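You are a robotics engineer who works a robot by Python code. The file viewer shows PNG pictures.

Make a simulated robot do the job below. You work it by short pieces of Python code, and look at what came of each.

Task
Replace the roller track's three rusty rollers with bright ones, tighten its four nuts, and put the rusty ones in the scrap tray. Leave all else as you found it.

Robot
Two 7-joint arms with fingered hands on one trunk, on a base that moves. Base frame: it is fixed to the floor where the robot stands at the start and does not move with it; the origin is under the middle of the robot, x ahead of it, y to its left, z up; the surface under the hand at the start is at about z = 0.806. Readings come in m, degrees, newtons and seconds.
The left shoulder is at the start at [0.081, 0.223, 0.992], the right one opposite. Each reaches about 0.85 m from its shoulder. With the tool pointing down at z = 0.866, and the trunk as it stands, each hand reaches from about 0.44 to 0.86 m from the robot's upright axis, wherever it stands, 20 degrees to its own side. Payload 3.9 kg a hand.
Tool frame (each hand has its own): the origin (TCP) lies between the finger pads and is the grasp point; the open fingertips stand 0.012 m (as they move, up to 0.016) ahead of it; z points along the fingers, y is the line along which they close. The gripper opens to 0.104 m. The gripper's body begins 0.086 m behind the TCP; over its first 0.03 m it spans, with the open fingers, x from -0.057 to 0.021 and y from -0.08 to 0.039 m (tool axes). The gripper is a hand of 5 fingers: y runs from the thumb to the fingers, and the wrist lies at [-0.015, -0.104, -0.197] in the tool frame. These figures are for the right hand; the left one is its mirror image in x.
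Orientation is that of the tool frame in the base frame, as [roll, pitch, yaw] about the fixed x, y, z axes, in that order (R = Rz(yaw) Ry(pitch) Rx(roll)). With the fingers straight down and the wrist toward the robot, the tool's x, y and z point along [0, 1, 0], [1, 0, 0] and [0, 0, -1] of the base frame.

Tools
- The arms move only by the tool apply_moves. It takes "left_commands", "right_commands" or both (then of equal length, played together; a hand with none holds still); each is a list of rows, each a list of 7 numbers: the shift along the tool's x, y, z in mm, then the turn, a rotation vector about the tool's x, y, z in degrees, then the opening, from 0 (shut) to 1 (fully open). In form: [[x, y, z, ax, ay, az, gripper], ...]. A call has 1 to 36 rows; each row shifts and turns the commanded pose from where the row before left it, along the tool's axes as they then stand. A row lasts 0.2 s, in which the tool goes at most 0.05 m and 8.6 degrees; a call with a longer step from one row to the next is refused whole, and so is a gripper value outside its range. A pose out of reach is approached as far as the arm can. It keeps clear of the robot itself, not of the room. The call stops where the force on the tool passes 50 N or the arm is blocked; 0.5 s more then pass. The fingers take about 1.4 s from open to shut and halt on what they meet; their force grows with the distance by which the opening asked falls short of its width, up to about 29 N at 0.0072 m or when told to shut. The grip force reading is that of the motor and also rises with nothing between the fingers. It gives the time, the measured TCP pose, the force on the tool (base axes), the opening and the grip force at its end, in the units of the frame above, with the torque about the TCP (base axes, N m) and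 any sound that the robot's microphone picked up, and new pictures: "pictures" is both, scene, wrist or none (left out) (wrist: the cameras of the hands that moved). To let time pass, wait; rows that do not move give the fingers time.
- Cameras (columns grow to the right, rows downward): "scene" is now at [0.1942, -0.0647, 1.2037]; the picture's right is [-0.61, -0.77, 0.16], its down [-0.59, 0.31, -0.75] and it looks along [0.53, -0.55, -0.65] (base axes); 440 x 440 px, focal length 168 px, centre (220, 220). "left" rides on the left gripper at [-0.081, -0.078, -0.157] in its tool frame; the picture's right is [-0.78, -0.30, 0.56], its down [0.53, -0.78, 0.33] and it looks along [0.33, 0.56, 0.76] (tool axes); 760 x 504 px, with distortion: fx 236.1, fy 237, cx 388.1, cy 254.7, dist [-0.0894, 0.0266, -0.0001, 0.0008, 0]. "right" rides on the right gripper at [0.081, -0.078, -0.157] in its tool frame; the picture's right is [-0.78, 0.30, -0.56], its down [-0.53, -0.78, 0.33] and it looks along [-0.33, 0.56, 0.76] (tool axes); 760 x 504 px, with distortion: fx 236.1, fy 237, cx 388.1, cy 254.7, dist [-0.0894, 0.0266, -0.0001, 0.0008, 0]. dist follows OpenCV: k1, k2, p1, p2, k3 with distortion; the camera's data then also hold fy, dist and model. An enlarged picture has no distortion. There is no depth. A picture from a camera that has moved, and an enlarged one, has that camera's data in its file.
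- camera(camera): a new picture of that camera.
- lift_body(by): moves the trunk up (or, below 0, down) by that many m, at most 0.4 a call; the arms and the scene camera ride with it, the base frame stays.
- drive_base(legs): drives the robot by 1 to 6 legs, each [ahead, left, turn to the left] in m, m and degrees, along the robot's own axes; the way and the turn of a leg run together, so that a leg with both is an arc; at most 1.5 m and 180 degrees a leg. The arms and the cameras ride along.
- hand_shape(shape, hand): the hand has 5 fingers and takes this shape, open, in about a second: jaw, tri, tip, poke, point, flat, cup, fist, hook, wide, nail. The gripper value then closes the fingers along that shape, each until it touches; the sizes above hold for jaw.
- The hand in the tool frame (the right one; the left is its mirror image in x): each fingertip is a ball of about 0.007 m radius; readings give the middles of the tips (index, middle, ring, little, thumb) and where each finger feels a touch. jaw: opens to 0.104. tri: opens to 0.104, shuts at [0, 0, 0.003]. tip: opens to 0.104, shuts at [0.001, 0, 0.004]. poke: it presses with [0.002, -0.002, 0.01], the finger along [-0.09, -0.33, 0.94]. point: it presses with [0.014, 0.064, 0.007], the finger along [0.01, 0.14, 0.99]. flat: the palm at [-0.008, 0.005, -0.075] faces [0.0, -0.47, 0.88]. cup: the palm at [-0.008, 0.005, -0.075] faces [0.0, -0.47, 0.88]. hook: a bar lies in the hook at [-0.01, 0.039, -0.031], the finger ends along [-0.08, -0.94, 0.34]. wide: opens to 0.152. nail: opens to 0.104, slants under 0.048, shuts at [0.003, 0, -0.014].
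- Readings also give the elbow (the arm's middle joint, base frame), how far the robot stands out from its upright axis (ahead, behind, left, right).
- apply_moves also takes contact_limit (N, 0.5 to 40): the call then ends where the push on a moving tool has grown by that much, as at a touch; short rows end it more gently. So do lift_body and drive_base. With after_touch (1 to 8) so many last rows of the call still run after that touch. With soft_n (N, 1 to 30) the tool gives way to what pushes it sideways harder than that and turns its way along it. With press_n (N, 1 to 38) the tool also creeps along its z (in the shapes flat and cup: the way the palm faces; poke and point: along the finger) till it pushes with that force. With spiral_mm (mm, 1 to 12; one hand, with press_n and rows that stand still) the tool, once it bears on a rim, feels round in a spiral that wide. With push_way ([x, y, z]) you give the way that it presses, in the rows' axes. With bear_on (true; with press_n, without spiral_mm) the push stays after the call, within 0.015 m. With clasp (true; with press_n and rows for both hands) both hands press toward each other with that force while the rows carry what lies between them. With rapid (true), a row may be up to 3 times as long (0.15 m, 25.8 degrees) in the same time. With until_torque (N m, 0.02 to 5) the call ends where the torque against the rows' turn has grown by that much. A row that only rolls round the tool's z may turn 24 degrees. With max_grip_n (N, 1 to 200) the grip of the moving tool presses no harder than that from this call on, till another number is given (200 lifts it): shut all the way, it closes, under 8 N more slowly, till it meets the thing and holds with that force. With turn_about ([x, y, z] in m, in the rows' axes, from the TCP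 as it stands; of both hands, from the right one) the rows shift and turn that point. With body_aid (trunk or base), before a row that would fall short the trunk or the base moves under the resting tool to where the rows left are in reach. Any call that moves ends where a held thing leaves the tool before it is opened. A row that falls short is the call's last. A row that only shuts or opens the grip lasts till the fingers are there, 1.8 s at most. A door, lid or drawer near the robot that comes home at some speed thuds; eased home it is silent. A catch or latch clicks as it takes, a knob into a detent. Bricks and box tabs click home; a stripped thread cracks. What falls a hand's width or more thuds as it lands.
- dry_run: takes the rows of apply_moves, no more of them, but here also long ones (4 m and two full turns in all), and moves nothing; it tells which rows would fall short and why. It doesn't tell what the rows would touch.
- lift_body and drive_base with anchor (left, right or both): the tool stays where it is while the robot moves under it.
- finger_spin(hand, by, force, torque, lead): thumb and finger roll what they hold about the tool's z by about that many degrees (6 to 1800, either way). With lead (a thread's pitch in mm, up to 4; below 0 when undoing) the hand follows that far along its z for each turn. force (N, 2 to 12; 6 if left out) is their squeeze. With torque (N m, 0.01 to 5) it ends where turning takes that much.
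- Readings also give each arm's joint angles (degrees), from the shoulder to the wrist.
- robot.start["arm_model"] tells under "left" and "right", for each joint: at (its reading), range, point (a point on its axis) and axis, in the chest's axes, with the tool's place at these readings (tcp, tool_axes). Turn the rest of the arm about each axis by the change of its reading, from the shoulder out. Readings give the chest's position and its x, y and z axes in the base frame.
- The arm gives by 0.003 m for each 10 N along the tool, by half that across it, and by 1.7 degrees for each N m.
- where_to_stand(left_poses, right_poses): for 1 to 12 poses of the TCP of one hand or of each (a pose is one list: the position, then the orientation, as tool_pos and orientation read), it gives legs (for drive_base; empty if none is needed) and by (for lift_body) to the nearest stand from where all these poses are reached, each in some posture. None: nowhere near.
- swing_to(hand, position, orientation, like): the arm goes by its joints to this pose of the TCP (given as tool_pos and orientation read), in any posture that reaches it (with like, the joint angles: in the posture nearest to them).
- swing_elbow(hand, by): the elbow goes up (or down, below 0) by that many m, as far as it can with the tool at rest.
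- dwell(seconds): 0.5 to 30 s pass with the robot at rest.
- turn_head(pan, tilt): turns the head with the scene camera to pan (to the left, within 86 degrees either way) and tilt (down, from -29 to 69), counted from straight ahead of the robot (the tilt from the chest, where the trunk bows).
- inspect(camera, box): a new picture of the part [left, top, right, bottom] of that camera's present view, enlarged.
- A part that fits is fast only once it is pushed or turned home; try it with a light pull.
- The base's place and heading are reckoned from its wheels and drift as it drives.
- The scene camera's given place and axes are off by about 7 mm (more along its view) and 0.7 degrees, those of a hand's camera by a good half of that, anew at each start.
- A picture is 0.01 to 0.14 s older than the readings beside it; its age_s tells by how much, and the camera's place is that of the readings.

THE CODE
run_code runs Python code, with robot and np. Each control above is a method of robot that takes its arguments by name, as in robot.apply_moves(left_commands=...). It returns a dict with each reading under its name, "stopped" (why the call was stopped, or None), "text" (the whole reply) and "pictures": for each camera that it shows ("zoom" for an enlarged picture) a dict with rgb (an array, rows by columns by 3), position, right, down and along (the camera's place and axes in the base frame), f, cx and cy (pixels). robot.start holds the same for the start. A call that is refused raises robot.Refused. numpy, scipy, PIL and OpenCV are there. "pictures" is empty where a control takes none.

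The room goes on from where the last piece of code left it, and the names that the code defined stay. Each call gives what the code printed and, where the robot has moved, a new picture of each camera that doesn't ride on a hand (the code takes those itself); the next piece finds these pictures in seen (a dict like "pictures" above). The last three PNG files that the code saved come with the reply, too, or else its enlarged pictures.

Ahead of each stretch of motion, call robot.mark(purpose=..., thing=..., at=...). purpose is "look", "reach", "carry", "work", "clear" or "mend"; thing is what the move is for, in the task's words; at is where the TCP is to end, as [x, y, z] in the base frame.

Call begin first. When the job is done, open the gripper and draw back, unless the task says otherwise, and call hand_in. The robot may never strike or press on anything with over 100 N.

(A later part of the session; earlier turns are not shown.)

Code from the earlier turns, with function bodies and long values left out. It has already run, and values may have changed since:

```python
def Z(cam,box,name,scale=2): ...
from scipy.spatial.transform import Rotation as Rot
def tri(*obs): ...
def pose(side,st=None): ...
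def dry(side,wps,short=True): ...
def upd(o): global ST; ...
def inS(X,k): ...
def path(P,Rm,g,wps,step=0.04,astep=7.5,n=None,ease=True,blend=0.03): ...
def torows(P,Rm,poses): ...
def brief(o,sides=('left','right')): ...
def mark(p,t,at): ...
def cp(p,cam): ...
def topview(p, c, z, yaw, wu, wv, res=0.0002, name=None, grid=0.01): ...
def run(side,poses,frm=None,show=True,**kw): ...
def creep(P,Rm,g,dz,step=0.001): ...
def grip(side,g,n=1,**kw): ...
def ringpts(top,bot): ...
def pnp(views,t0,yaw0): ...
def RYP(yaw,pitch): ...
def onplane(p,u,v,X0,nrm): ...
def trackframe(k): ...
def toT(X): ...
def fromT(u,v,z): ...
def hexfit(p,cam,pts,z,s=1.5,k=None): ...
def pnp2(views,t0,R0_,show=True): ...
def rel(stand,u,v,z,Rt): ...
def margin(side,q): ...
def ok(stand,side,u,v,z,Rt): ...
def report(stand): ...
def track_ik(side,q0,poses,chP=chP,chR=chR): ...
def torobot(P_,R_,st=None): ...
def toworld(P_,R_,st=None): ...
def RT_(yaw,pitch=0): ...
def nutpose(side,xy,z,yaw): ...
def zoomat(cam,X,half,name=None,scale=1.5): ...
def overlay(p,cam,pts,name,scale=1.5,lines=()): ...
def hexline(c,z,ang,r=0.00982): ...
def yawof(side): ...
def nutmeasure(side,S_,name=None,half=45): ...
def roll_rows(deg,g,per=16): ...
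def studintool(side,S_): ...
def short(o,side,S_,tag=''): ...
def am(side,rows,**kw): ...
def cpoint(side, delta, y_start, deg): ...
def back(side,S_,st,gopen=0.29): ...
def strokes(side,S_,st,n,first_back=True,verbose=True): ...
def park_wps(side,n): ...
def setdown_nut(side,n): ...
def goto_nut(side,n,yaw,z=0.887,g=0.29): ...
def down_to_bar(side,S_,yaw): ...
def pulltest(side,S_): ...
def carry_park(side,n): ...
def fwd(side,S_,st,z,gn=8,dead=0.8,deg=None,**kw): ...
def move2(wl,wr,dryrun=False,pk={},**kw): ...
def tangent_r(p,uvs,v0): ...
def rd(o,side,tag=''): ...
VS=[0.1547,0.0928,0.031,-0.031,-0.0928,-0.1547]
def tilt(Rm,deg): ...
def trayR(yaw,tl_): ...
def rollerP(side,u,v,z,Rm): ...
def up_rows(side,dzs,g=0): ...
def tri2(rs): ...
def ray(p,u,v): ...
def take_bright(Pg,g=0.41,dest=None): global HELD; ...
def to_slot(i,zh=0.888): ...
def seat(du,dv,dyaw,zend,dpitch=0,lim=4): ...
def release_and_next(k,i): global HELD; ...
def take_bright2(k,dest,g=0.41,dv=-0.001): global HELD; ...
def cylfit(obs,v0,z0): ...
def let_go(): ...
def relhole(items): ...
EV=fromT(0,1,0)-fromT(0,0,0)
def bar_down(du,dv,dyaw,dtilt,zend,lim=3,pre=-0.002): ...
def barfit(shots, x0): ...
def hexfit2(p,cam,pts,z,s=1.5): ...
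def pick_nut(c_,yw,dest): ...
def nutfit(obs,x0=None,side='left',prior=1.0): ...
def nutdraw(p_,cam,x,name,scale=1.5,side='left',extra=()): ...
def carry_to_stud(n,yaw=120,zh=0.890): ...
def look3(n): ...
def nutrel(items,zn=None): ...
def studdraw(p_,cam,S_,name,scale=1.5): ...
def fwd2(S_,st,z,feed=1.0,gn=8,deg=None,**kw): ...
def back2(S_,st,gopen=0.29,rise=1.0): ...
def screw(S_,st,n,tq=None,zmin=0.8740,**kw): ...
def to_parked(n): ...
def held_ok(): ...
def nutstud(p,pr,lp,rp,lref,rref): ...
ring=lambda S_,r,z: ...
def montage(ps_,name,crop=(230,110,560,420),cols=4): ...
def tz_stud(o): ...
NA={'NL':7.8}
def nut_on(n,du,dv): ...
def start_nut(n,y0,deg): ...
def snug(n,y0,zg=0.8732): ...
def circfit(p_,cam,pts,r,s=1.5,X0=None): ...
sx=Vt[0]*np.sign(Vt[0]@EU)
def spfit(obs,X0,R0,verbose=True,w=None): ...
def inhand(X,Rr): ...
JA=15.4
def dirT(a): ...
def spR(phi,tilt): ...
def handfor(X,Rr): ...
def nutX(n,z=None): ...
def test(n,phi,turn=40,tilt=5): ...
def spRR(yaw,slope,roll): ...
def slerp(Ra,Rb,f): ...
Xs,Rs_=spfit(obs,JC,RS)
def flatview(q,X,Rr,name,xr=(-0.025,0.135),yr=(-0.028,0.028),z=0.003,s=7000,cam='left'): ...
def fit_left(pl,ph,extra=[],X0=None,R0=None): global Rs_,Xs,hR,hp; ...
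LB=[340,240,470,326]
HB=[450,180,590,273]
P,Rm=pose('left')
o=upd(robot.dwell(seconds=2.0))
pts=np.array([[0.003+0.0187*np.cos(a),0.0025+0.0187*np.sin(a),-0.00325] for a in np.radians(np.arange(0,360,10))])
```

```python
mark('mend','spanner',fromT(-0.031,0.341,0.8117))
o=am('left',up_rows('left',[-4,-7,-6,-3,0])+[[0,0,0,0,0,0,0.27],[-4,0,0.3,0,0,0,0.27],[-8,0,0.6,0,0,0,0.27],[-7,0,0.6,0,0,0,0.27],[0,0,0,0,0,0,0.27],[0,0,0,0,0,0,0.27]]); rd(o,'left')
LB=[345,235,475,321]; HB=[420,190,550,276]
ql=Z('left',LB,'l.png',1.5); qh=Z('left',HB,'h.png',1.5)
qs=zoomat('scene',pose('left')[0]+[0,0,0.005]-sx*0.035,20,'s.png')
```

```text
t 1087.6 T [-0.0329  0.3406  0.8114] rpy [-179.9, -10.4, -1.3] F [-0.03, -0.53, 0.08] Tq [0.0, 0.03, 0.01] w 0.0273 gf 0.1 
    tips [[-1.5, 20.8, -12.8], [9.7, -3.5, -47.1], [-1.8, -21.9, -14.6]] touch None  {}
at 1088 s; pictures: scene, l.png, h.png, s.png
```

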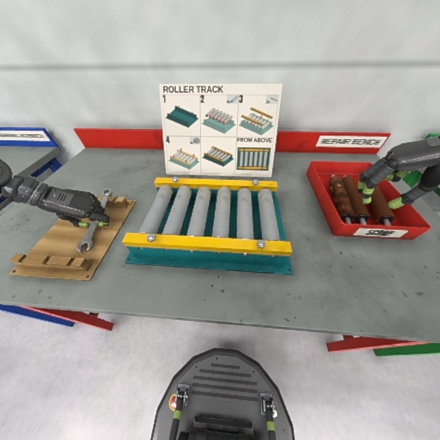

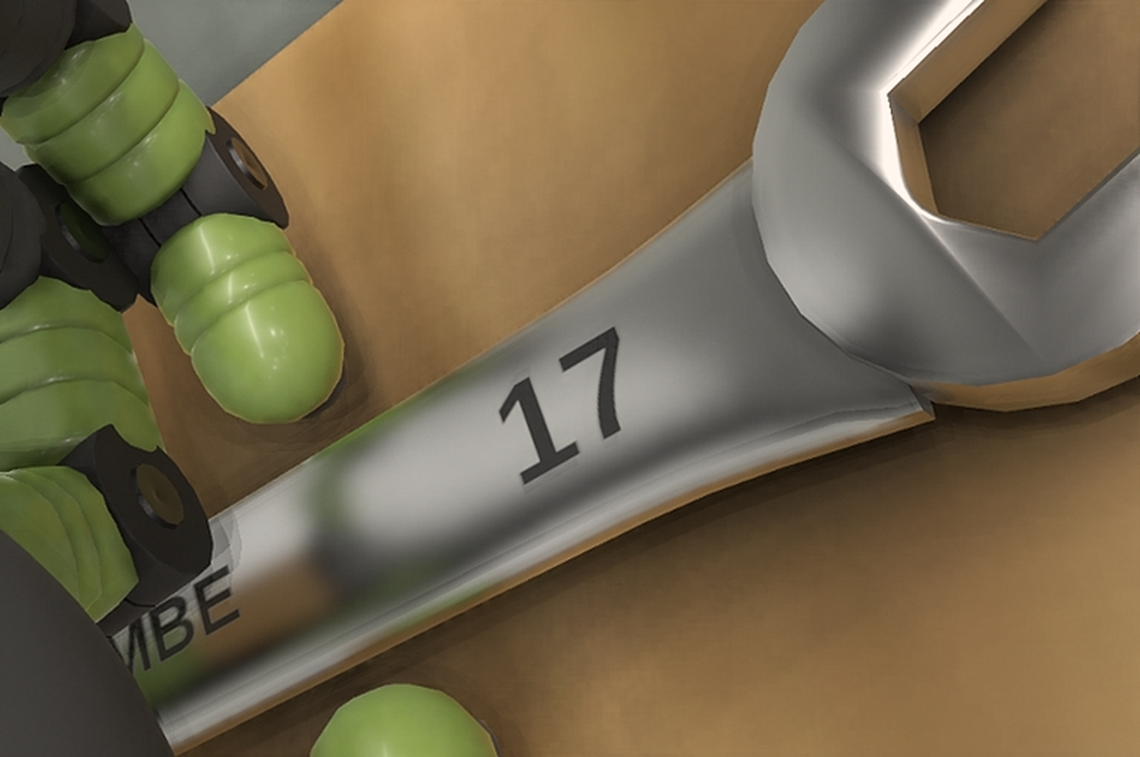

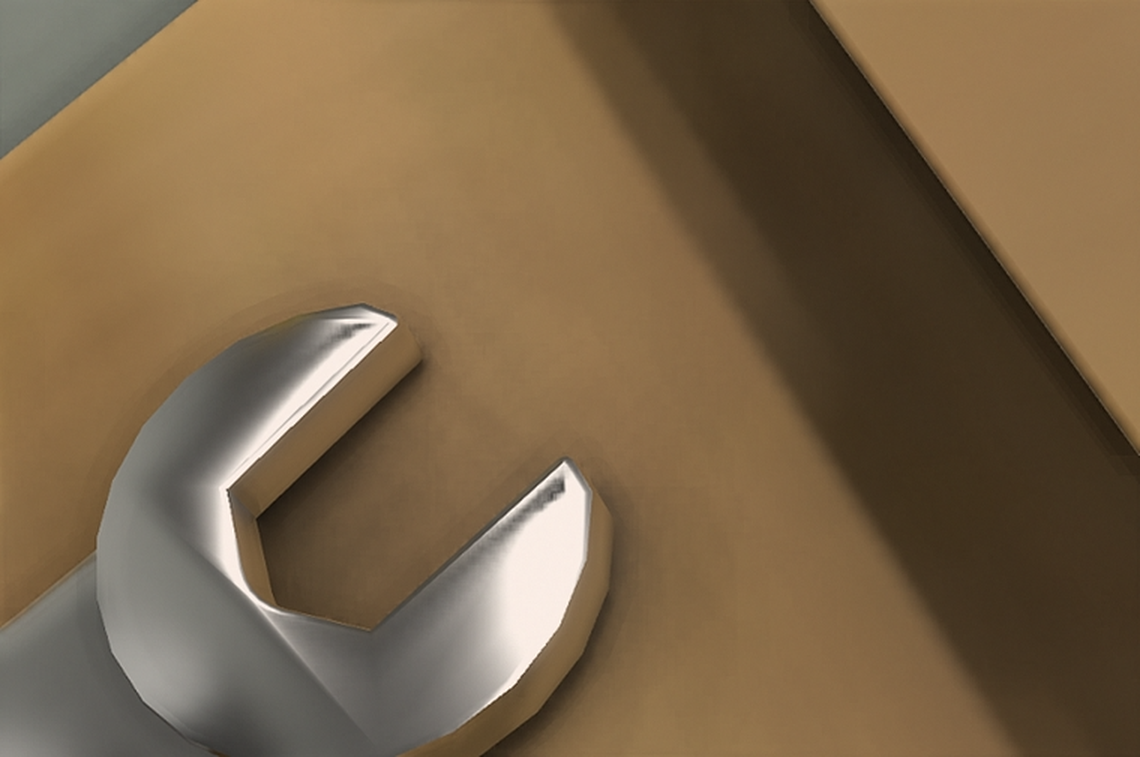

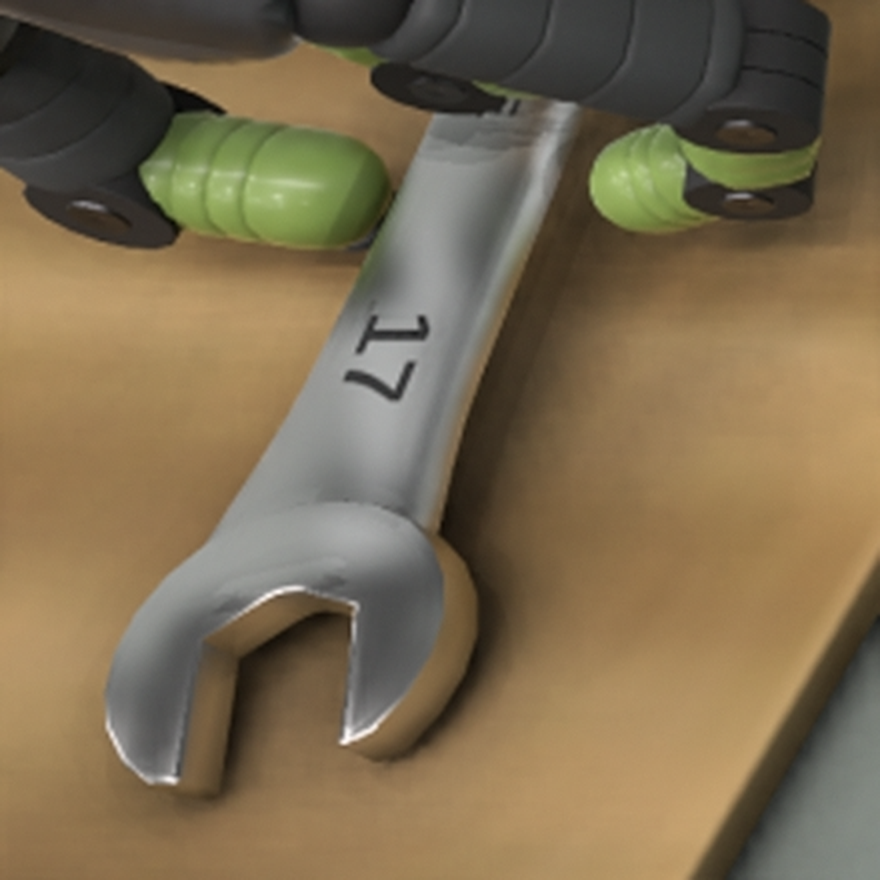

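```python
cs=cp(qs,'scene'); hp=np.array([-0.07,0,-0.012]); hR=np.diag([1.,-1,-1])
fit_left({'Etop':(227,566),'Ebot':(241,616),'1top':(522,381),'7cor':(618,328),'7bot':(612,436),'inA':(890,94),'inB':(1037,240)},{'tipA':(398,320),'inA':(228,488),'inB':(372,630),'tipB':(564,458)},
  [(cs,2,'7cor',(403,403)),(cs,2,'7bot',(344,377)),(cs,2,'tipA',(343,743)),(cs,2,'inA',(357,606)),(cs,2,'inB',(204,642)),(cs,2,'tipB',(179,782))])
```

```text
res mm [ 0.19 -0.03 -0.14  0.09  0.36  0.02  0.14 -0.12  0.16 -0.15 -0.06 -0.1   0.36 -0.11  0.31 -0.13  0.03  0.02  0.26 -0.1   0.56 -0.02 -0.31 -0.22
  0.28 -0.39  0.16 -0.04  0.05 -0.37  0.13 -0.38  0.02 -0.41]
JC [-0.1029  0.3341  0.8107] in hand [-69.268   -1.3659 -12.0225] roll -1.4 axis [ 0.999  0.046 -0.002] shank mid at grip [  0.1151  -0.6662 -12.2078]
at 1088 s; pictures: none, as the robot has not moved
```

```python
o=am('left',[[0,0.3,0,0,0,2.0,0.27],[0,0,0,0,0,0,0],[0,0,0,0,0,0,0]],max_grip_n=7); rd(o,'left')
mark('carry','spanner',fromT(-0.02,0.11,0.88))
o=am('left',up_rows('left',[3,7,9,6,0,0,0,0])); rd(o,'left')
ql=Z('left',LB,'l.png',1.5); qh=Z('left',HB,'h.png',1.5)
qs=zoomat('scene',pose('left')[0]+[0,0,0.005]-sx*0.035,20,'s.png')
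```

```text
t 1089.1 T [-0.0321  0.3421  0.8105] rpy [-179.5, -10.3, -3.3] F [0.06, -0.02, 0.19] Tq [-0.01, 0.01, 0.01] w 0.0139 gf 7.0 
    tips [[-3.4, 13.7, -14.0], [9.1, -3.8, -52.1], [-3.3, -15.4, -16.0]] touch [[-0.0035, 0.0082, -0.0144], None, None, None, [-0.0033, -0.0103, -0.0146]]  {}
 t 1090.9 T [-0.0317  0.3416  0.8379] rpy [-179.4, -10.3, -3.3] F [0.12, 0.05, -0.98] Tq [0.02, 0.01, 0.07] w 0.0122 gf 6.9 
    tips [[-3.7, 13.0, -12.5], [9.1, -2.9, -58.2], [-3.4, -14.6, -15.2]] touch [[-0.0034, 0.0089, -0.0135], None, None, None, [-0.0034, -0.0102, -0.0133]]  {}
at 1091 s; pictures: scene, l.png, h.png, s.png
```

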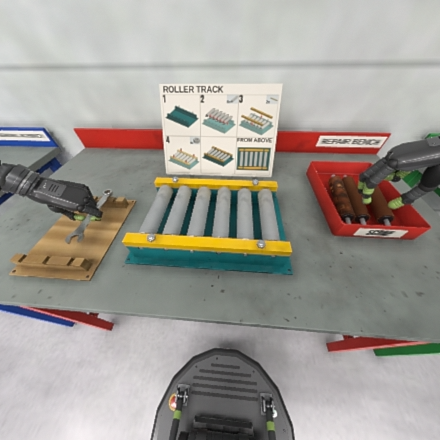

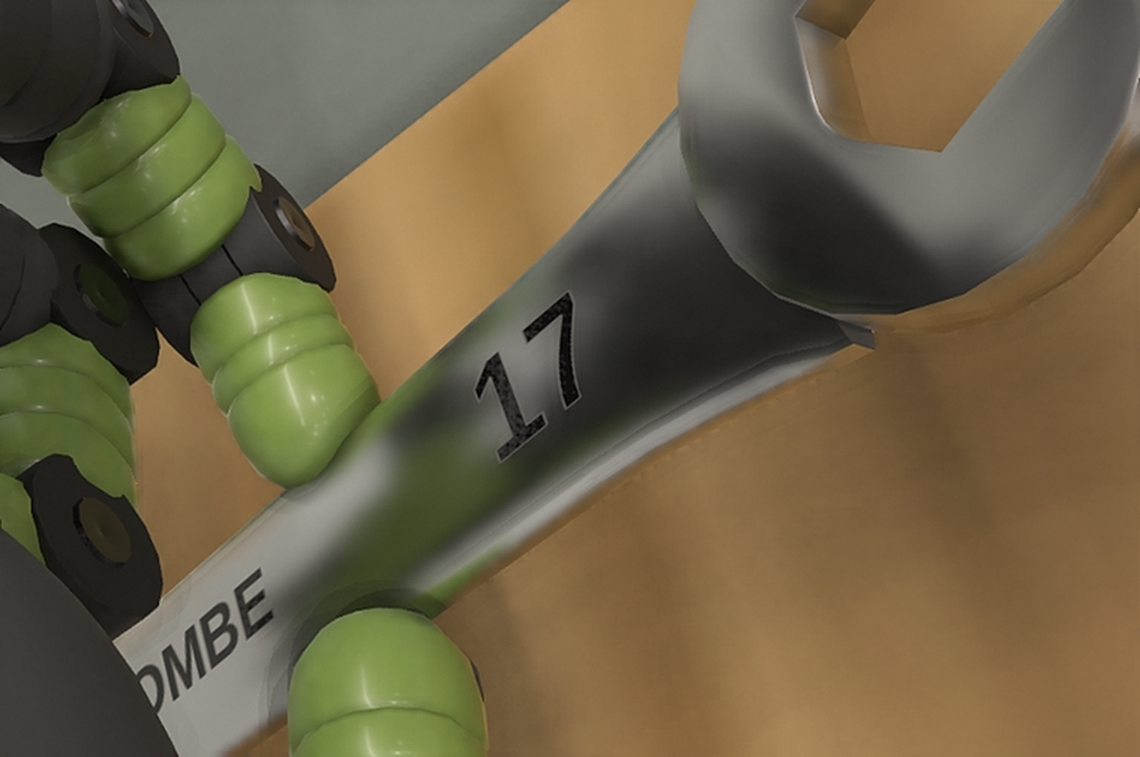

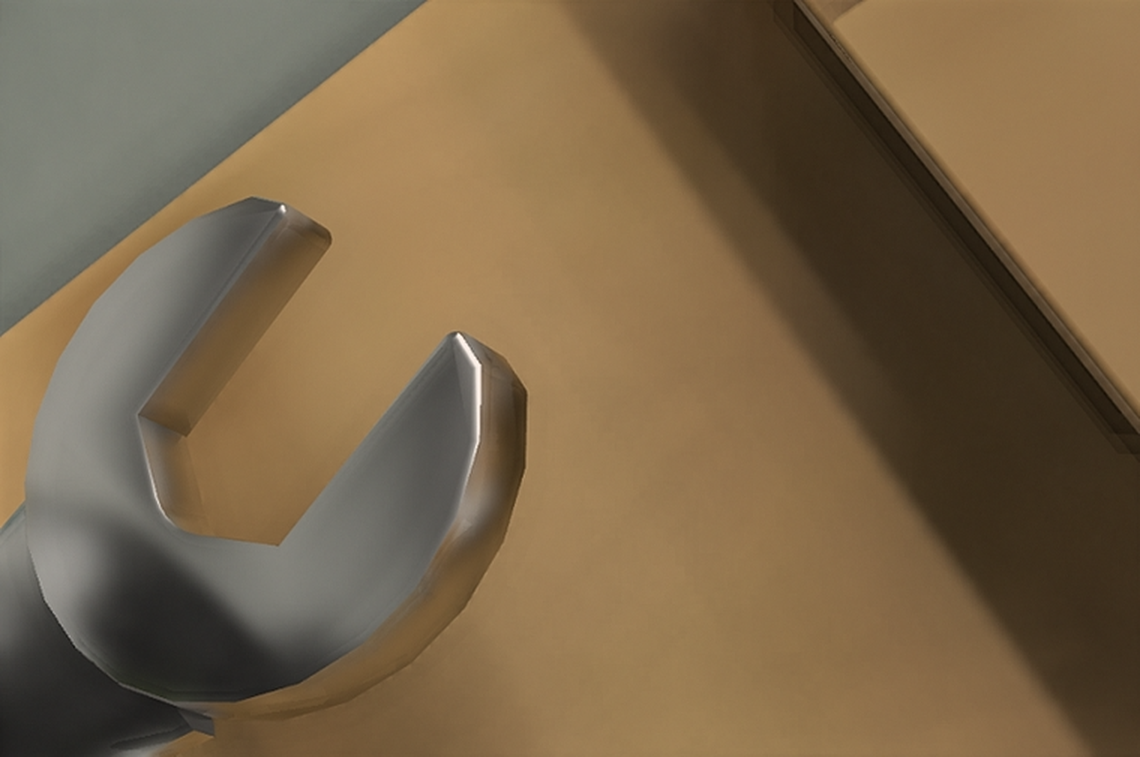

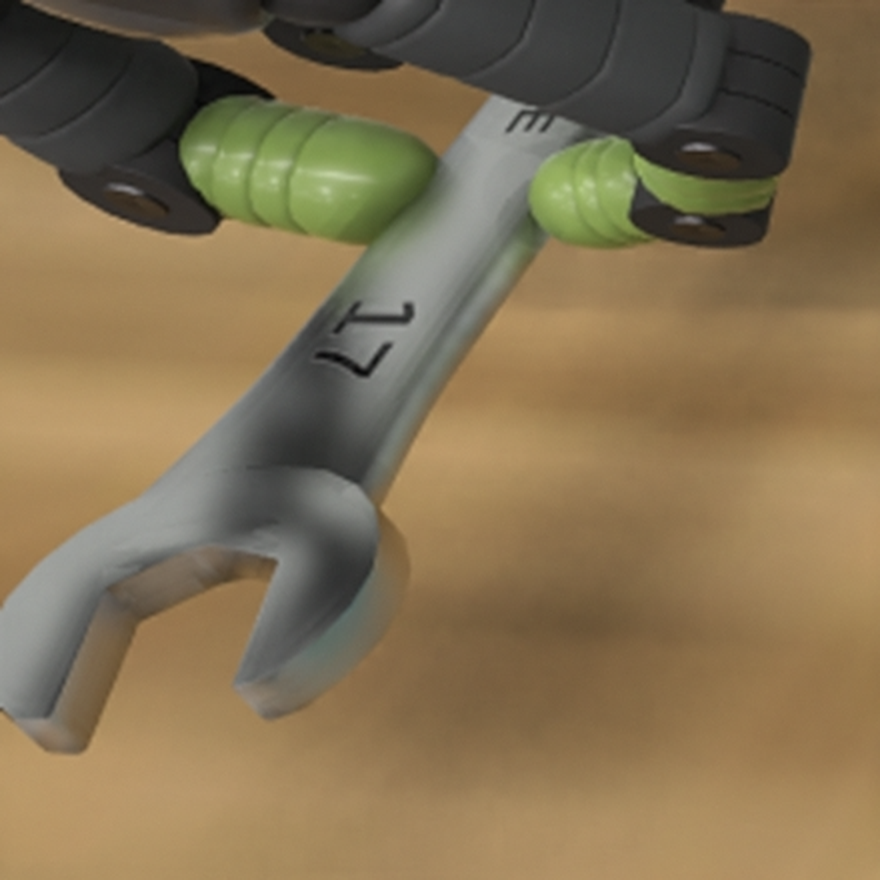

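```python
cs=cp(qs,'scene')
fit_left({'Etop':(261,567),'Ebot':(274,616),'1top':(492,354),'7cor':(570,291),'7bot':(573,405),'inA':(796,17),'inB':(942,151)},{'tipA':(284,206),'inA':(138,415),'inB':(279,545),'tipB':(455,332)},
  [(cs,2,'7cor',(370,377)),(cs,2,'7bot',(315,356)),(cs,2,'tipA',(236,687)),(cs,2,'inA',(278,560)),(cs,2,'inB',(103,592)),(cs,2,'tipB',(48,718))])
for a in (0.152,0.17,0.187): print(a,toT(Xs+Rs_@np.array([a,0.0025,0])))
qr=zoomat('right',fromT(0.06,0.352,0.845),20,'r.png')
qs=zoomat('scene',fromT(0.06,0.352,0.845),12,'s.png')
```

```text
res mm [ 0.19 -0.2   0.02 -0.15  0.3   0.08  0.11 -0.08 -0.01 -0.42 -0.36  0.04 -0.15  0.01 -0.18  0.46 -0.32  0.06 -0.13 -0.04 -0.4   0.34 -0.54  0.45
 -0.29 -0.2  -0.13  0.16  0.11 -0.02  0.51 -0.06 -0.1   0.36]
JC [-0.1045  0.334   0.8513] in hand [-69.6374   1.6721 -26.2434] roll -1.7 axis [0.974 0.01  0.226] shank mid at grip [  0.043   -0.1109 -10.1624]
0.152 [0.0468 0.3471 0.844 ]
0.17 [0.0647 0.3483 0.8432]
0.187 [0.0816 0.3495 0.8423]
at 1091 s; pictures: r.png, s.png
```

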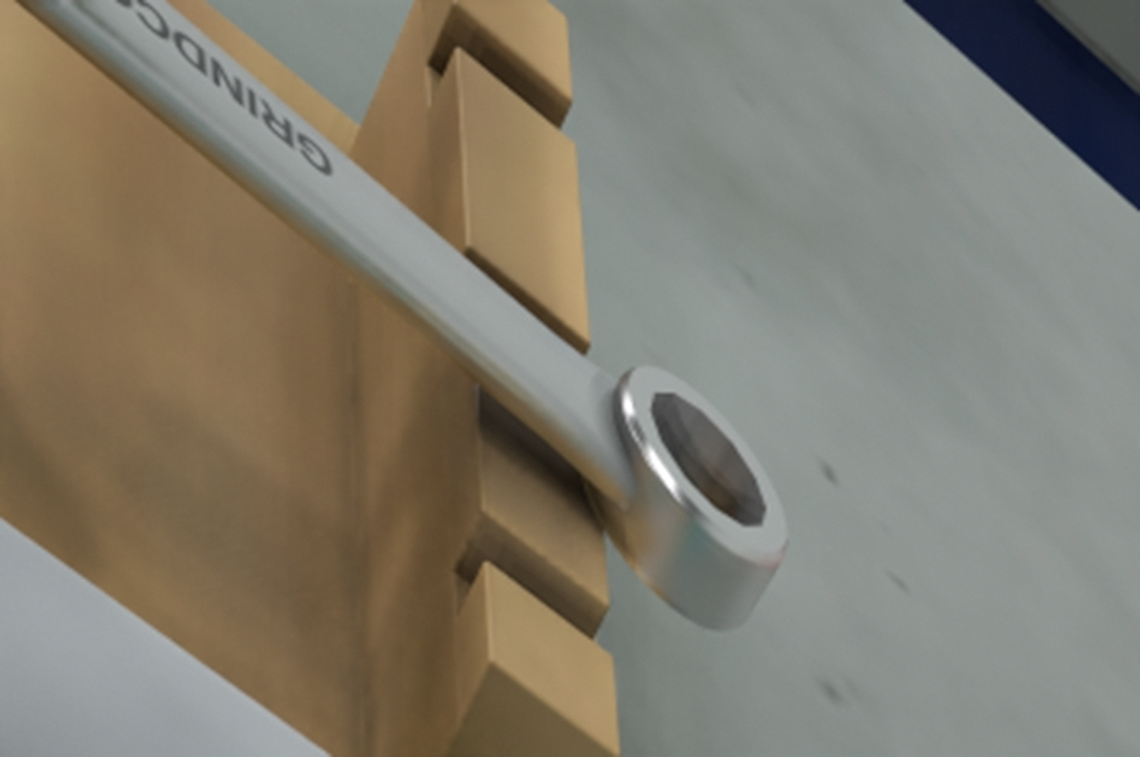

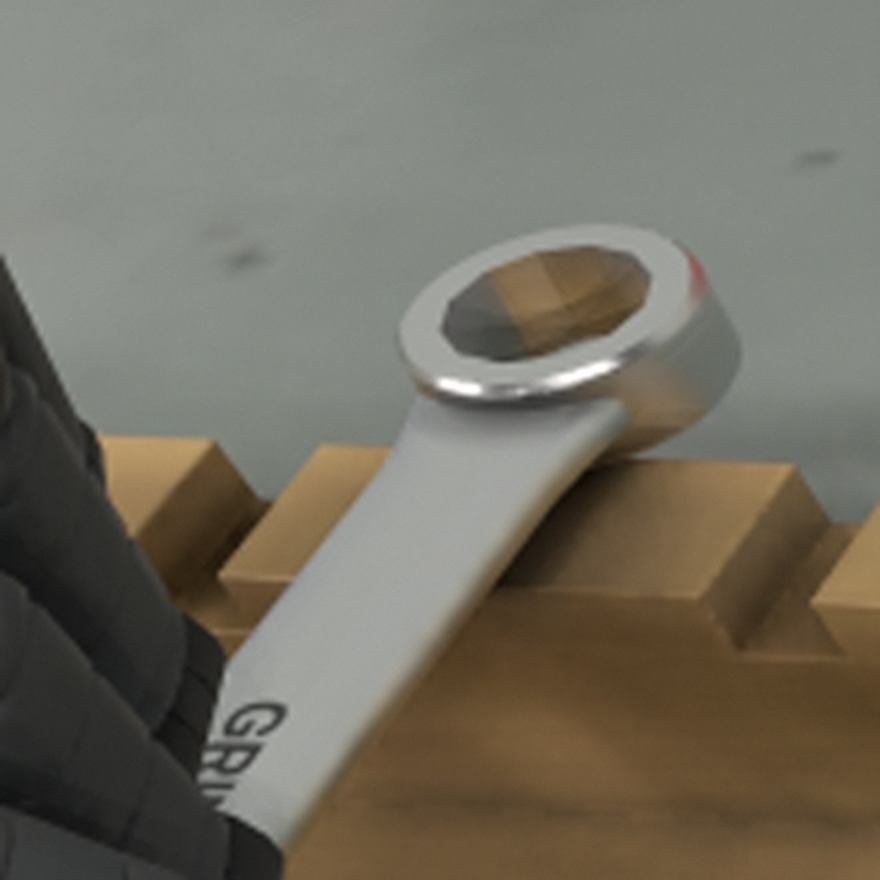

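```python
mark('mend','spanner',fromT(-0.018,0.343,0.8135))
o=am('left',up_rows('left',[-4,-9,-8,-4,0])+[[0,0,0,0,0,0,0.25],[4,0,0,0,0,0,0.25],[7,0,0,0,0,0,0.25],[3.5,0,0,0,0,0,0.25],[0,0,0,0,0,0,0.25],[0,0,0,0,0,0,0],[0,0,0,0,0,0,0]],max_grip_n=7); rd(o,'left')
mark('carry','spanner',fromT(-0.02,0.11,0.88))
o=am('left',up_rows('left',[0,3,7,9,6,0,0,0,0]),max_grip_n=11); rd(o,'left')
LB=[340,240,470,326]; HB=[430,185,570,278]
ql=Z('left',LB,'l.png',1.5); qh=Z('left',HB,'h.png',1.5)
qs=zoomat('scene',pose('left')[0]+[0,0,0.005]-sx*0.045,22,'s.png')
```

```text
t 1095.4 T [-0.0186  0.344   0.8144] rpy [-179.5, -10.3, -3.3] F [-0.03, -0.18, 0.03] Tq [-0.03, -0.01, -0.02] w 0.0121 gf 6.5 
    tips [[-3.1, 12.7, -13.1], [8.3, -4.1, -54.0], [-3.4, -14.6, -15.2]] touch [[-0.0029, 0.0076, -0.0132], None, None, None, [-0.0026, -0.0102, -0.0136]]  {}
 t 1097.3 T [-0.0188  0.3427  0.8387] rpy [-179.5, -10.3, -3.3] F [0.03, 0.0, -1.02] Tq [0.03, 0.01, 0.02] w 0.01 gf 10.5 
    tips [[-3.4, 10.1, -15.2], [8.0, -3.3, -58.9], [-3.3, -15.4, -14.5]] touch [[-0.0034, 0.0059, -0.0133], None, None, None, [-0.0007, -0.0095, -0.0064]]  {}
at 1097 s; pictures: scene, l.png, h.png, s.png
```

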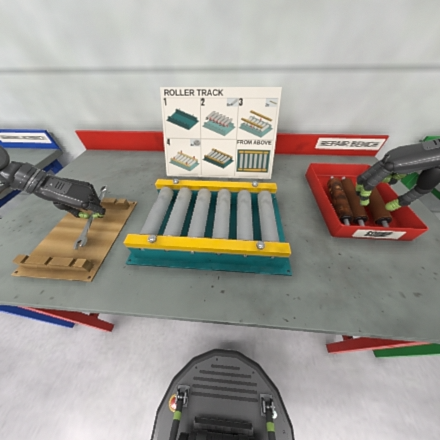

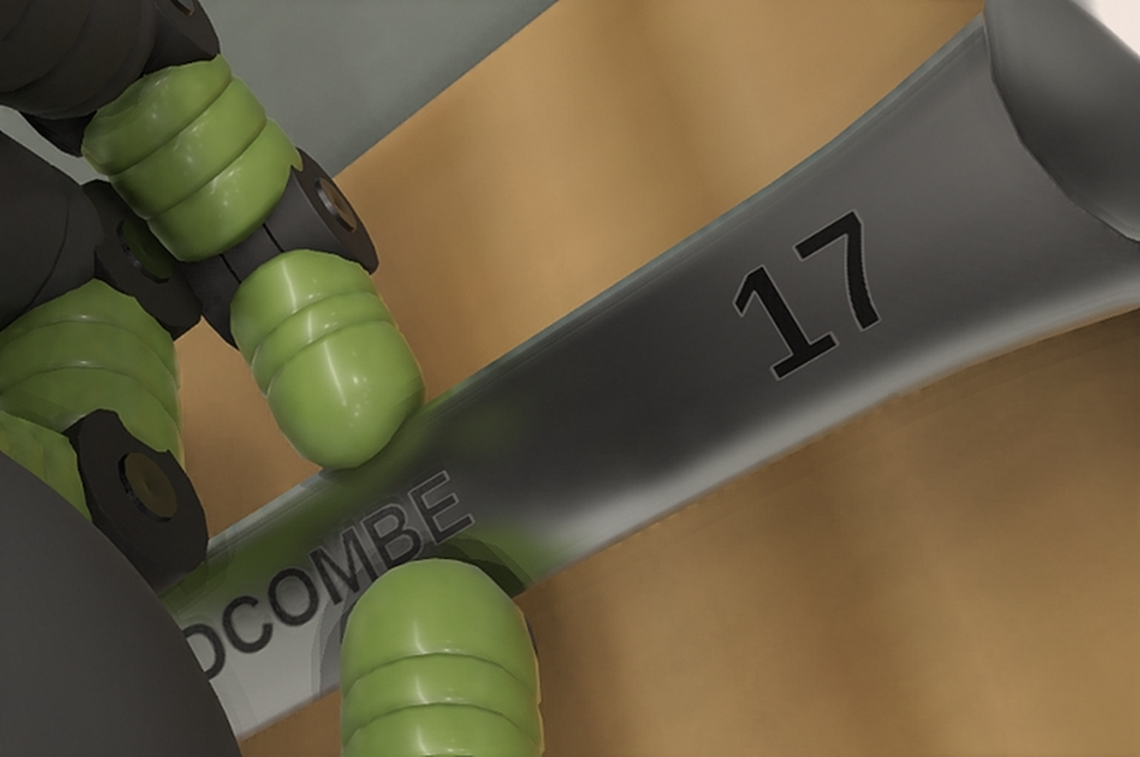

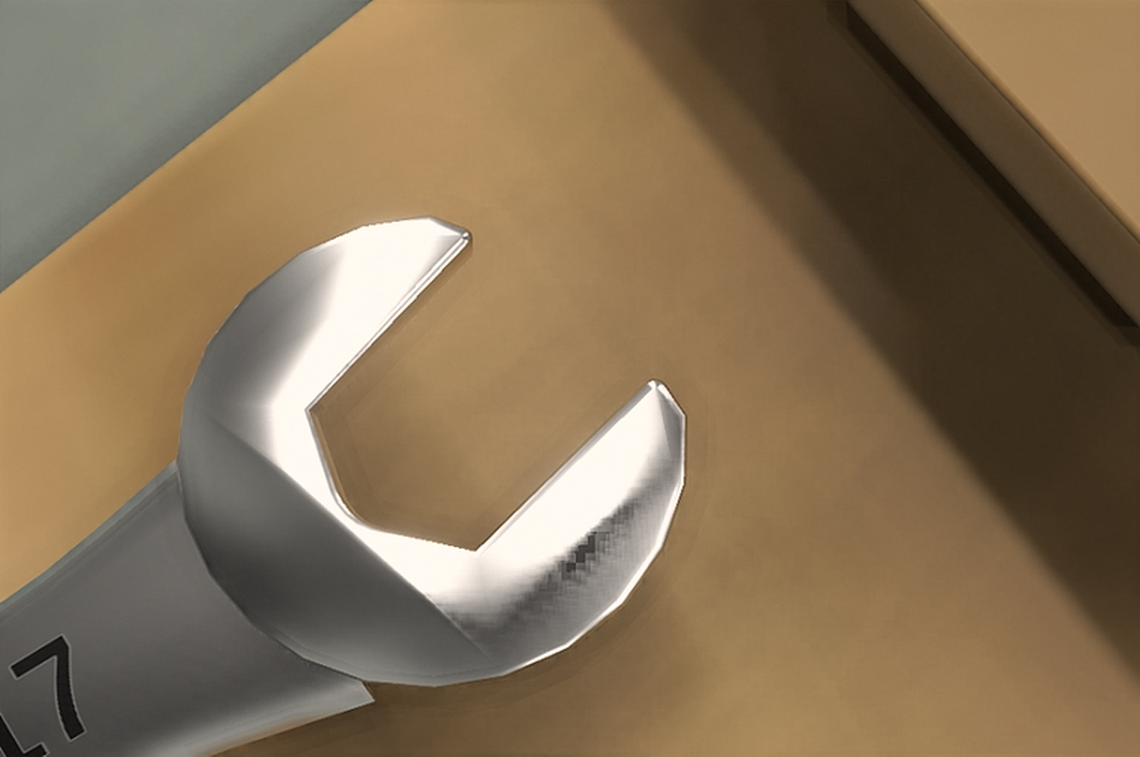

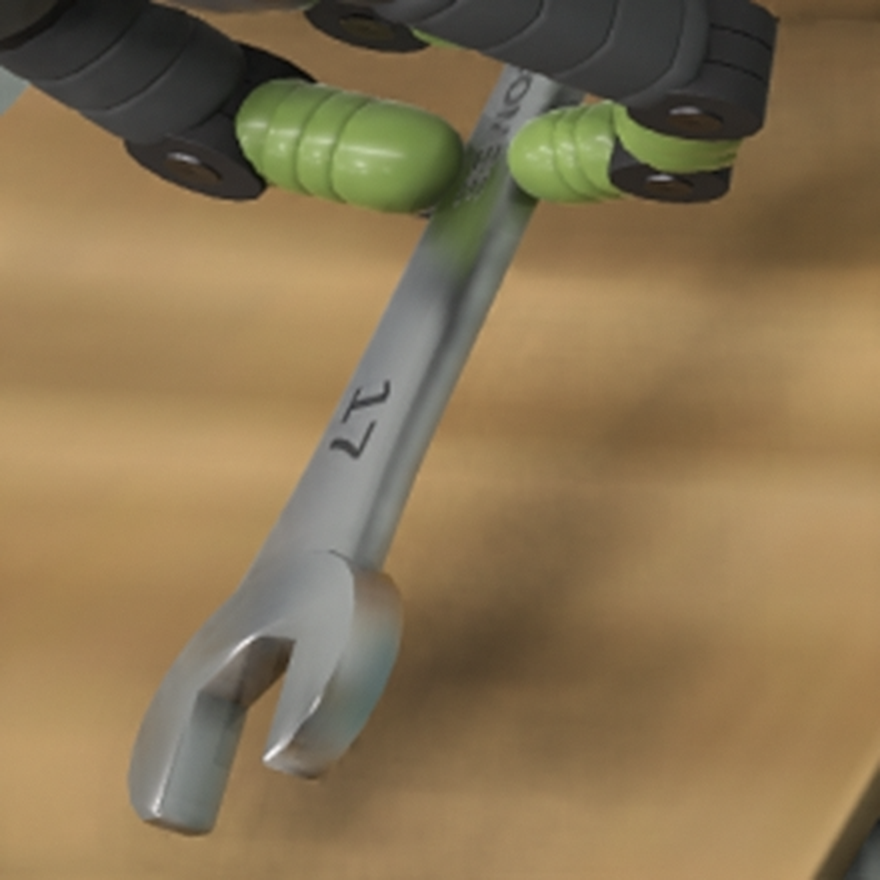

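```python
cs=cp(qs,'scene')
fit_left({'O':(294,599),'Etop':(443,470),'Ebot':(474,522),'1top':(755,269),'7cor':(855,210),'7bot':(869,325)},{'tipA':(472,236),'inA':(309,410),'inB':(477,551),'tipB':(651,380)},
  [(cs,2,'7cor',(356,460)),(cs,2,'tipA',(264,764)),(cs,2,'inA',(295,640)),(cs,2,'inB',(197,695)),(cs,2,'tipB',(158,823))])
hp_a,hR_a=hp.copy(),hR.copy()
o=upd(robot.dwell(seconds=2.0)); rd(o,'left')
ql=Z('left',LB,'l.png',1.5); qh=Z('left',HB,'h.png',1.5)
```

```text
res mm [-0.32 -0.01  0.02  0.17 -0.33  0.28  0.25  0.08  0.2  -0.01  0.33 -0.01 -0.08 -0.36  0.08 -0.16  0.2  -0.21  0.78  0.01  0.27  0.13 -0.08  0.15
 -0.07  0.21  0.26 -0.37  0.13 -1.01]
JC [-0.1042  0.3379  0.8327] in hand [-85.2101  -1.9677  -9.3401] roll 21.8 axis [ 1.     0.021 -0.01 ] shank mid at grip [ 0.0581 -2.503  -9.2821]
 t 1099.3 T [-0.0188  0.3427  0.8385] rpy [-179.4, -10.3, -3.3] F [-0.13, -0.23, -1.36] Tq [0.0, -0.03, 0.01] w 0.0094 gf 10.7 
    tips [[-4.4, 10.8, -14.4], [8.0, -3.3, -58.9], [-3.3, -15.4, -14.5]] touch [[-0.0041, 0.0068, -0.0125], None, None, None, [-0.0008, -0.0098, -0.0065]]  {}
at 1099 s; pictures: scene, l.png, h.png
```

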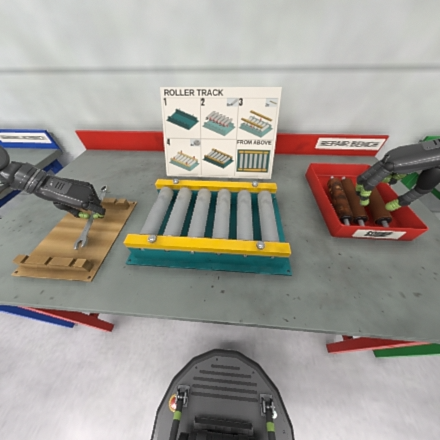

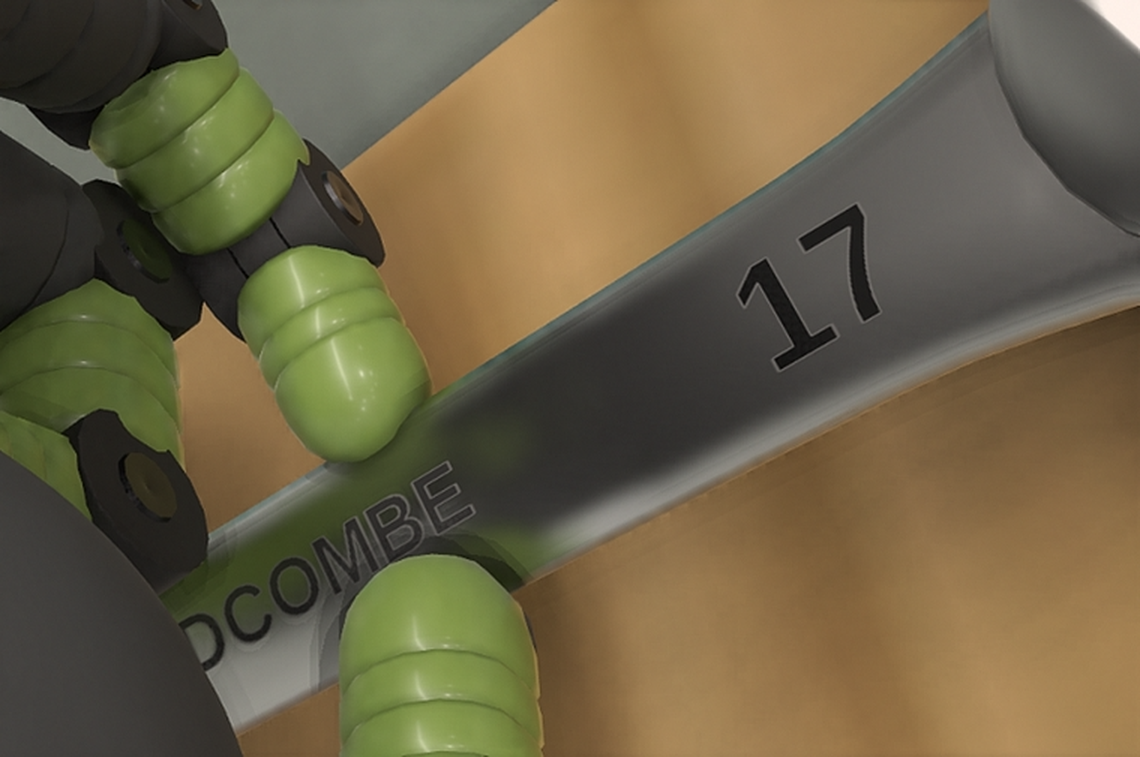

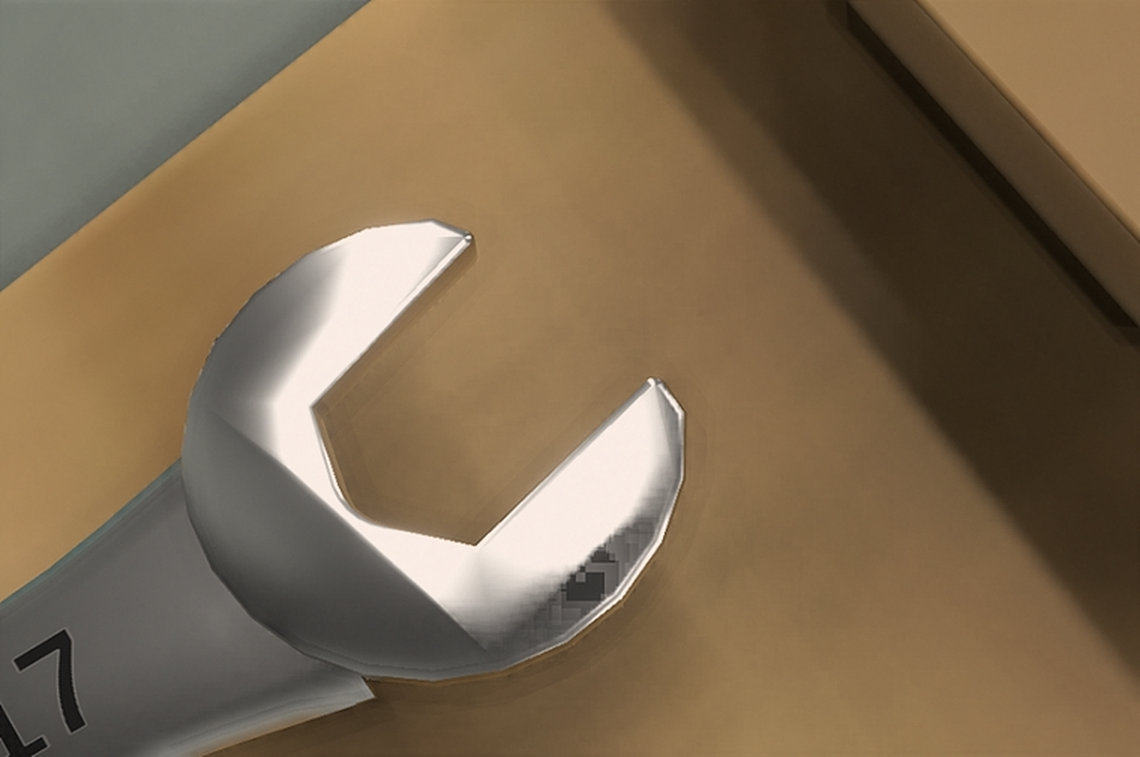

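```python
fit_left({'O':(295,586),'Etop':(448,460),'Ebot':(477,514),'1top':(757,261),'7cor':(859,204),'7bot':(871,318)},{'tipA':(474,238),'inA':(314,406),'inB':(476,546),'tipB':(651,378)})
P,Rm=pose('left'); qs=zoomat('scene',P+[0,0,0.01],14,'s.png')
print('VS',VS)
```

```text
res mm [ 0.04 -0.08  0.07  0.05 -0.36 -0.04  0.37  0.11  0.09 -0.04  0.1  -0.09 -0.33 -0.11 -0.31  0.13 -0.04 -0.09  0.37  0.15]
JC [-0.1038  0.3371  0.8306] in hand [-85.1944  -1.1189  -7.458 ] roll 16.4 axis [ 1.     0.027 -0.013] shank mid at grip [ 0.0726 -1.2564 -7.8437]
VS [0.1547, 0.0928, 0.031, -0.031, -0.0928, -0.1547]
at 1099 s; pictures: s.png
```

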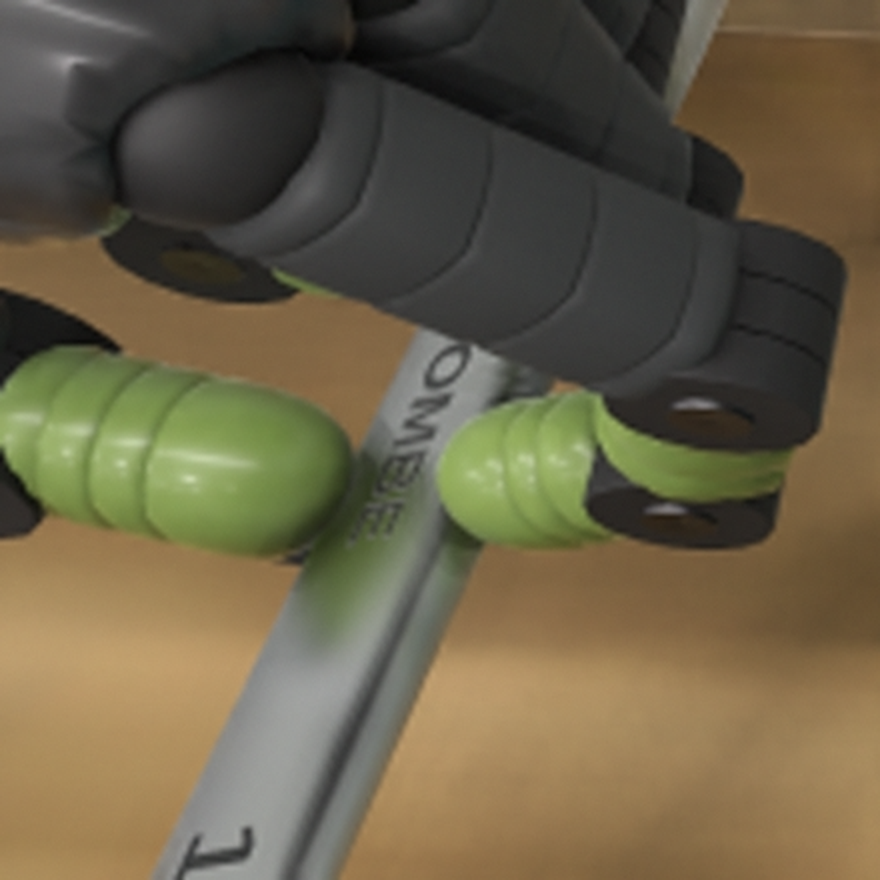

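```python
X,r=tri((cp(ql,'left'),345/1.5,195/1.5),(cp(qs,'scene'),682/2,522/2)); DIP=Rm.T@(X-P); print('DIP',DIP*1000,r)
hp,hR=hp_a.copy(),hR_a.copy()
hR=Rot.from_rotvec(hR[:,0]*np.radians(1.5)).as_matrix()@hR; print('roll',np.degrees(np.arctan2(hR[2,1],-hR[1,1])))
for nm,t in (('DIP',DIP),('index',np.array([-4,10.5,-14.8])/1000),('thumb',np.array([-3.3,-15.4,-14.5])/1000)):
    print(nm,'in spanner frame',(hR.T@(t-hp)*1000).round(1))
Xs,Rs_=P+Rm@hp,Rm@hR
HZ=0.8825
def test(n,phi,turn=30,tilt=4):
    w=[handfor(Xs+[0,0,0.09],Rs_)]
    ph0=4+JA
    for f in (0.33,0.66,1.0):
        w.append(handfor((Xs+[0,0,0.09])*(1-f)+f*(nutX(n)+dirT(phi)*0.03+[0,0,0.04]),spR(ph0+(phi-ph0)*f,tilt)))
    w+=[handfor(nutX(n)+dirT(phi)*0.03,spR(phi,tilt)),handfor(nutX(n),spR(phi,tilt)),handfor(nutX(n),spR(phi-turn/2,tilt)),handfor(nutX(n),spR(phi-turn,tilt))]
    t=dry('left',w); print(n,round(phi),'hand',toT(w[5][0]).round(3),'->',toT(w[-1][0]).round(3),t.split('left fingertips')[0][:230].replace('\n',' | '))
for n,ks in (('NL',(0,1,2)),('NR',(0,1,2,3)),('FR',(1,2,3)),('FL',(1,2,3))):
    for k in ks: test(n,NA[n]+60*k)
```

```text
DIP [ -8.5472  28.0005 -14.1432] [0.3, 0.3]
roll 20.281209061366475
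DIP in spanner frame [ 77.3 -28.   -6.1]
index in spanner frame [ 81.5 -11.7   0.6]
thumb in spanner frame [81.7 12.7  9.3]
NL 8 hand [-0.025  0.116  0.879] -> [-0.04   0.074  0.879] every row is in reach | 
NL 68 hand [-0.06   0.194  0.879] -> [-0.032  0.16   0.879] every row is in reach | 
NL 128 hand [-0.146  0.202  0.879] -> [-0.102  0.209  0.879] every row is in reach | 
NR 21 hand [-0.025 -0.112  0.879] -> [-0.031 -0.156  0.879] every row is in reach | 
NR 81 hand [-0.077 -0.044  0.879] -> [-0.042 -0.071  0.879] every row is in reach | 
NR 141 hand [-0.162 -0.056  0.879] -> [-0.121 -0.039  0.879] every row is in reach | 
NR 201 hand [-0.195 -0.135  0.879] -> [-0.189 -0.091  0.879] every row is in reach | 
FR 90 hand [ 0.13  -0.04   0.879] -> [ 0.169 -0.061  0.879] every row is in reach | 
FR 150 hand [ 0.048 -0.065  0.879] -> [ 0.085 -0.042  0.879] every row is in reach | 
FR 210 hand [ 0.028 -0.149  0.879] -> [ 0.027 -0.104  0.879] every row is in reach | 
FL 86 hand [0.134 0.206 0.879] -> [0.172 0.182 0.879] every row is in reach | 
FL 146 hand [0.051 0.186 0.879] -> [0.09  0.207 0.879] every row is in reach | 
FL 206 hand [0.026 0.104 0.879] -> [0.028 0.148 0.879] every row is in reach |
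at 1099 s; pictures: scene
```

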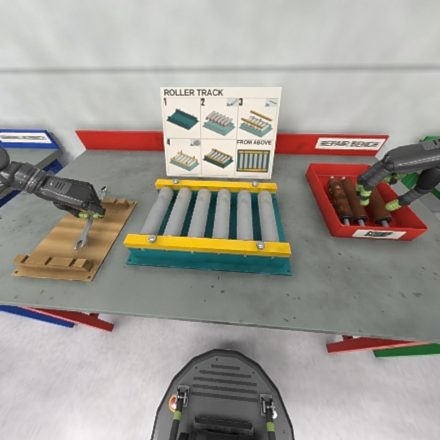

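```python
TILT=7; HZ=0.8830
phi=NA['NL']; Xo=nutX('NL')+dirT(phi)*0.032+[0,0,0.002]; Ro=spR(phi,TILT)
def W(X,Rr,g=0):
    a,b=handfor(X,Rr); return (a,b,g)
wps=[W(Xs+[0,0,0.05]-EV*0.01,slerp(Rs_,Ro,0.3)),W(fromT(-0.09,0.27,0.92),slerp(Rs_,Ro,0.7)),W(Xo+[0,0,0.035]+EV*0.02,Ro),W(Xo+[0,0,0.012],Ro)]
P,Rm=pose('left'); poses=path(P,Rm,0,wps,step=0.022,astep=4,blend=0.02)+[W(Xo+[0,0,d],Ro) for d in (0.007,0.003,0.001,0,0)]
txt=robot.dry_run(left_commands=torows(P,Rm,poses))['text']; print(len(poses),txt[:100])
def look(n,half=40,hs=13):
    global ql,qh,qs,qr
    P,Rm=pose('left'); X=P+Rm@hp
    ql=Z('left',LB,'l.png',1.5); qh=zoomat('left',(X*2+nutX(n))/3,75,'h.png')
    qs=zoomat('scene',(X+nutX(n))/2,hs,'s.png')
if txt.startswith('every row is in reach'):
    mark('carry','spanner',poses[-1][0])
    o=run('left',poses); rd(o,'left'); look('NL',hs=17)
```

```text
20 every row is in reach
left fingertips at the last pose, as now bent (base frame): [[0.496, -0.464, 0
t 1104.2 stopped None {}
  left [0.5037, -0.4518, 0.887] [-158.3, -6.7, -14.4] F [0.2, 0.1, -0.7] T [-0.03, -0.02, 0.02] w 0.0096 gf 11.0 {'left_touch': [[-0.0029, 0.0077, -0.0118], None, None, None, [0.0002, -0.0084, -0.0083]]}
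    q [111.6, 43.2, -79.2, 95.9, 102.5, -89.3, -42.9]
    err mm [-0.8763 -1.1155  1.456 ] deg [-0.2934  0.0301 -0.3284] {'left_touch': [[-0.0029, 0.0077, -0.0118], None, None, None, [0.0002, -0.0084, -0.0083]], "left joints allow a turn about the tool's z of": [130.0, -210.0]}
    tips [[-0.0036, 0.0116, -0.0135], [0.008, -0.0033, -0.0589], [0.0246, -0.0048, -0.0653], [0.0368, -0.006, -0.0704], [-0.0025, -0.0136, -0.0151]]
 t 1104.2 T [0.0065 0.119  0.887 ] rpy [-158.3, -6.7, -14.4] F [0.2, 0.1, -0.7] Tq [-0.03, -0.02, 0.02] w 0.0096 gf 11.0 
    tips [[-3.6, 11.6, -13.5], [8.0, -3.3, -58.9], [-2.5, -13.6, -15.1]] touch [[-0.0029, 0.0077, -0.0118], None, None, None, [0.0002, -0.0084, -0.0083]]  {}
at 1104 s; pictures: scene, l.png, h.png, s.png
```

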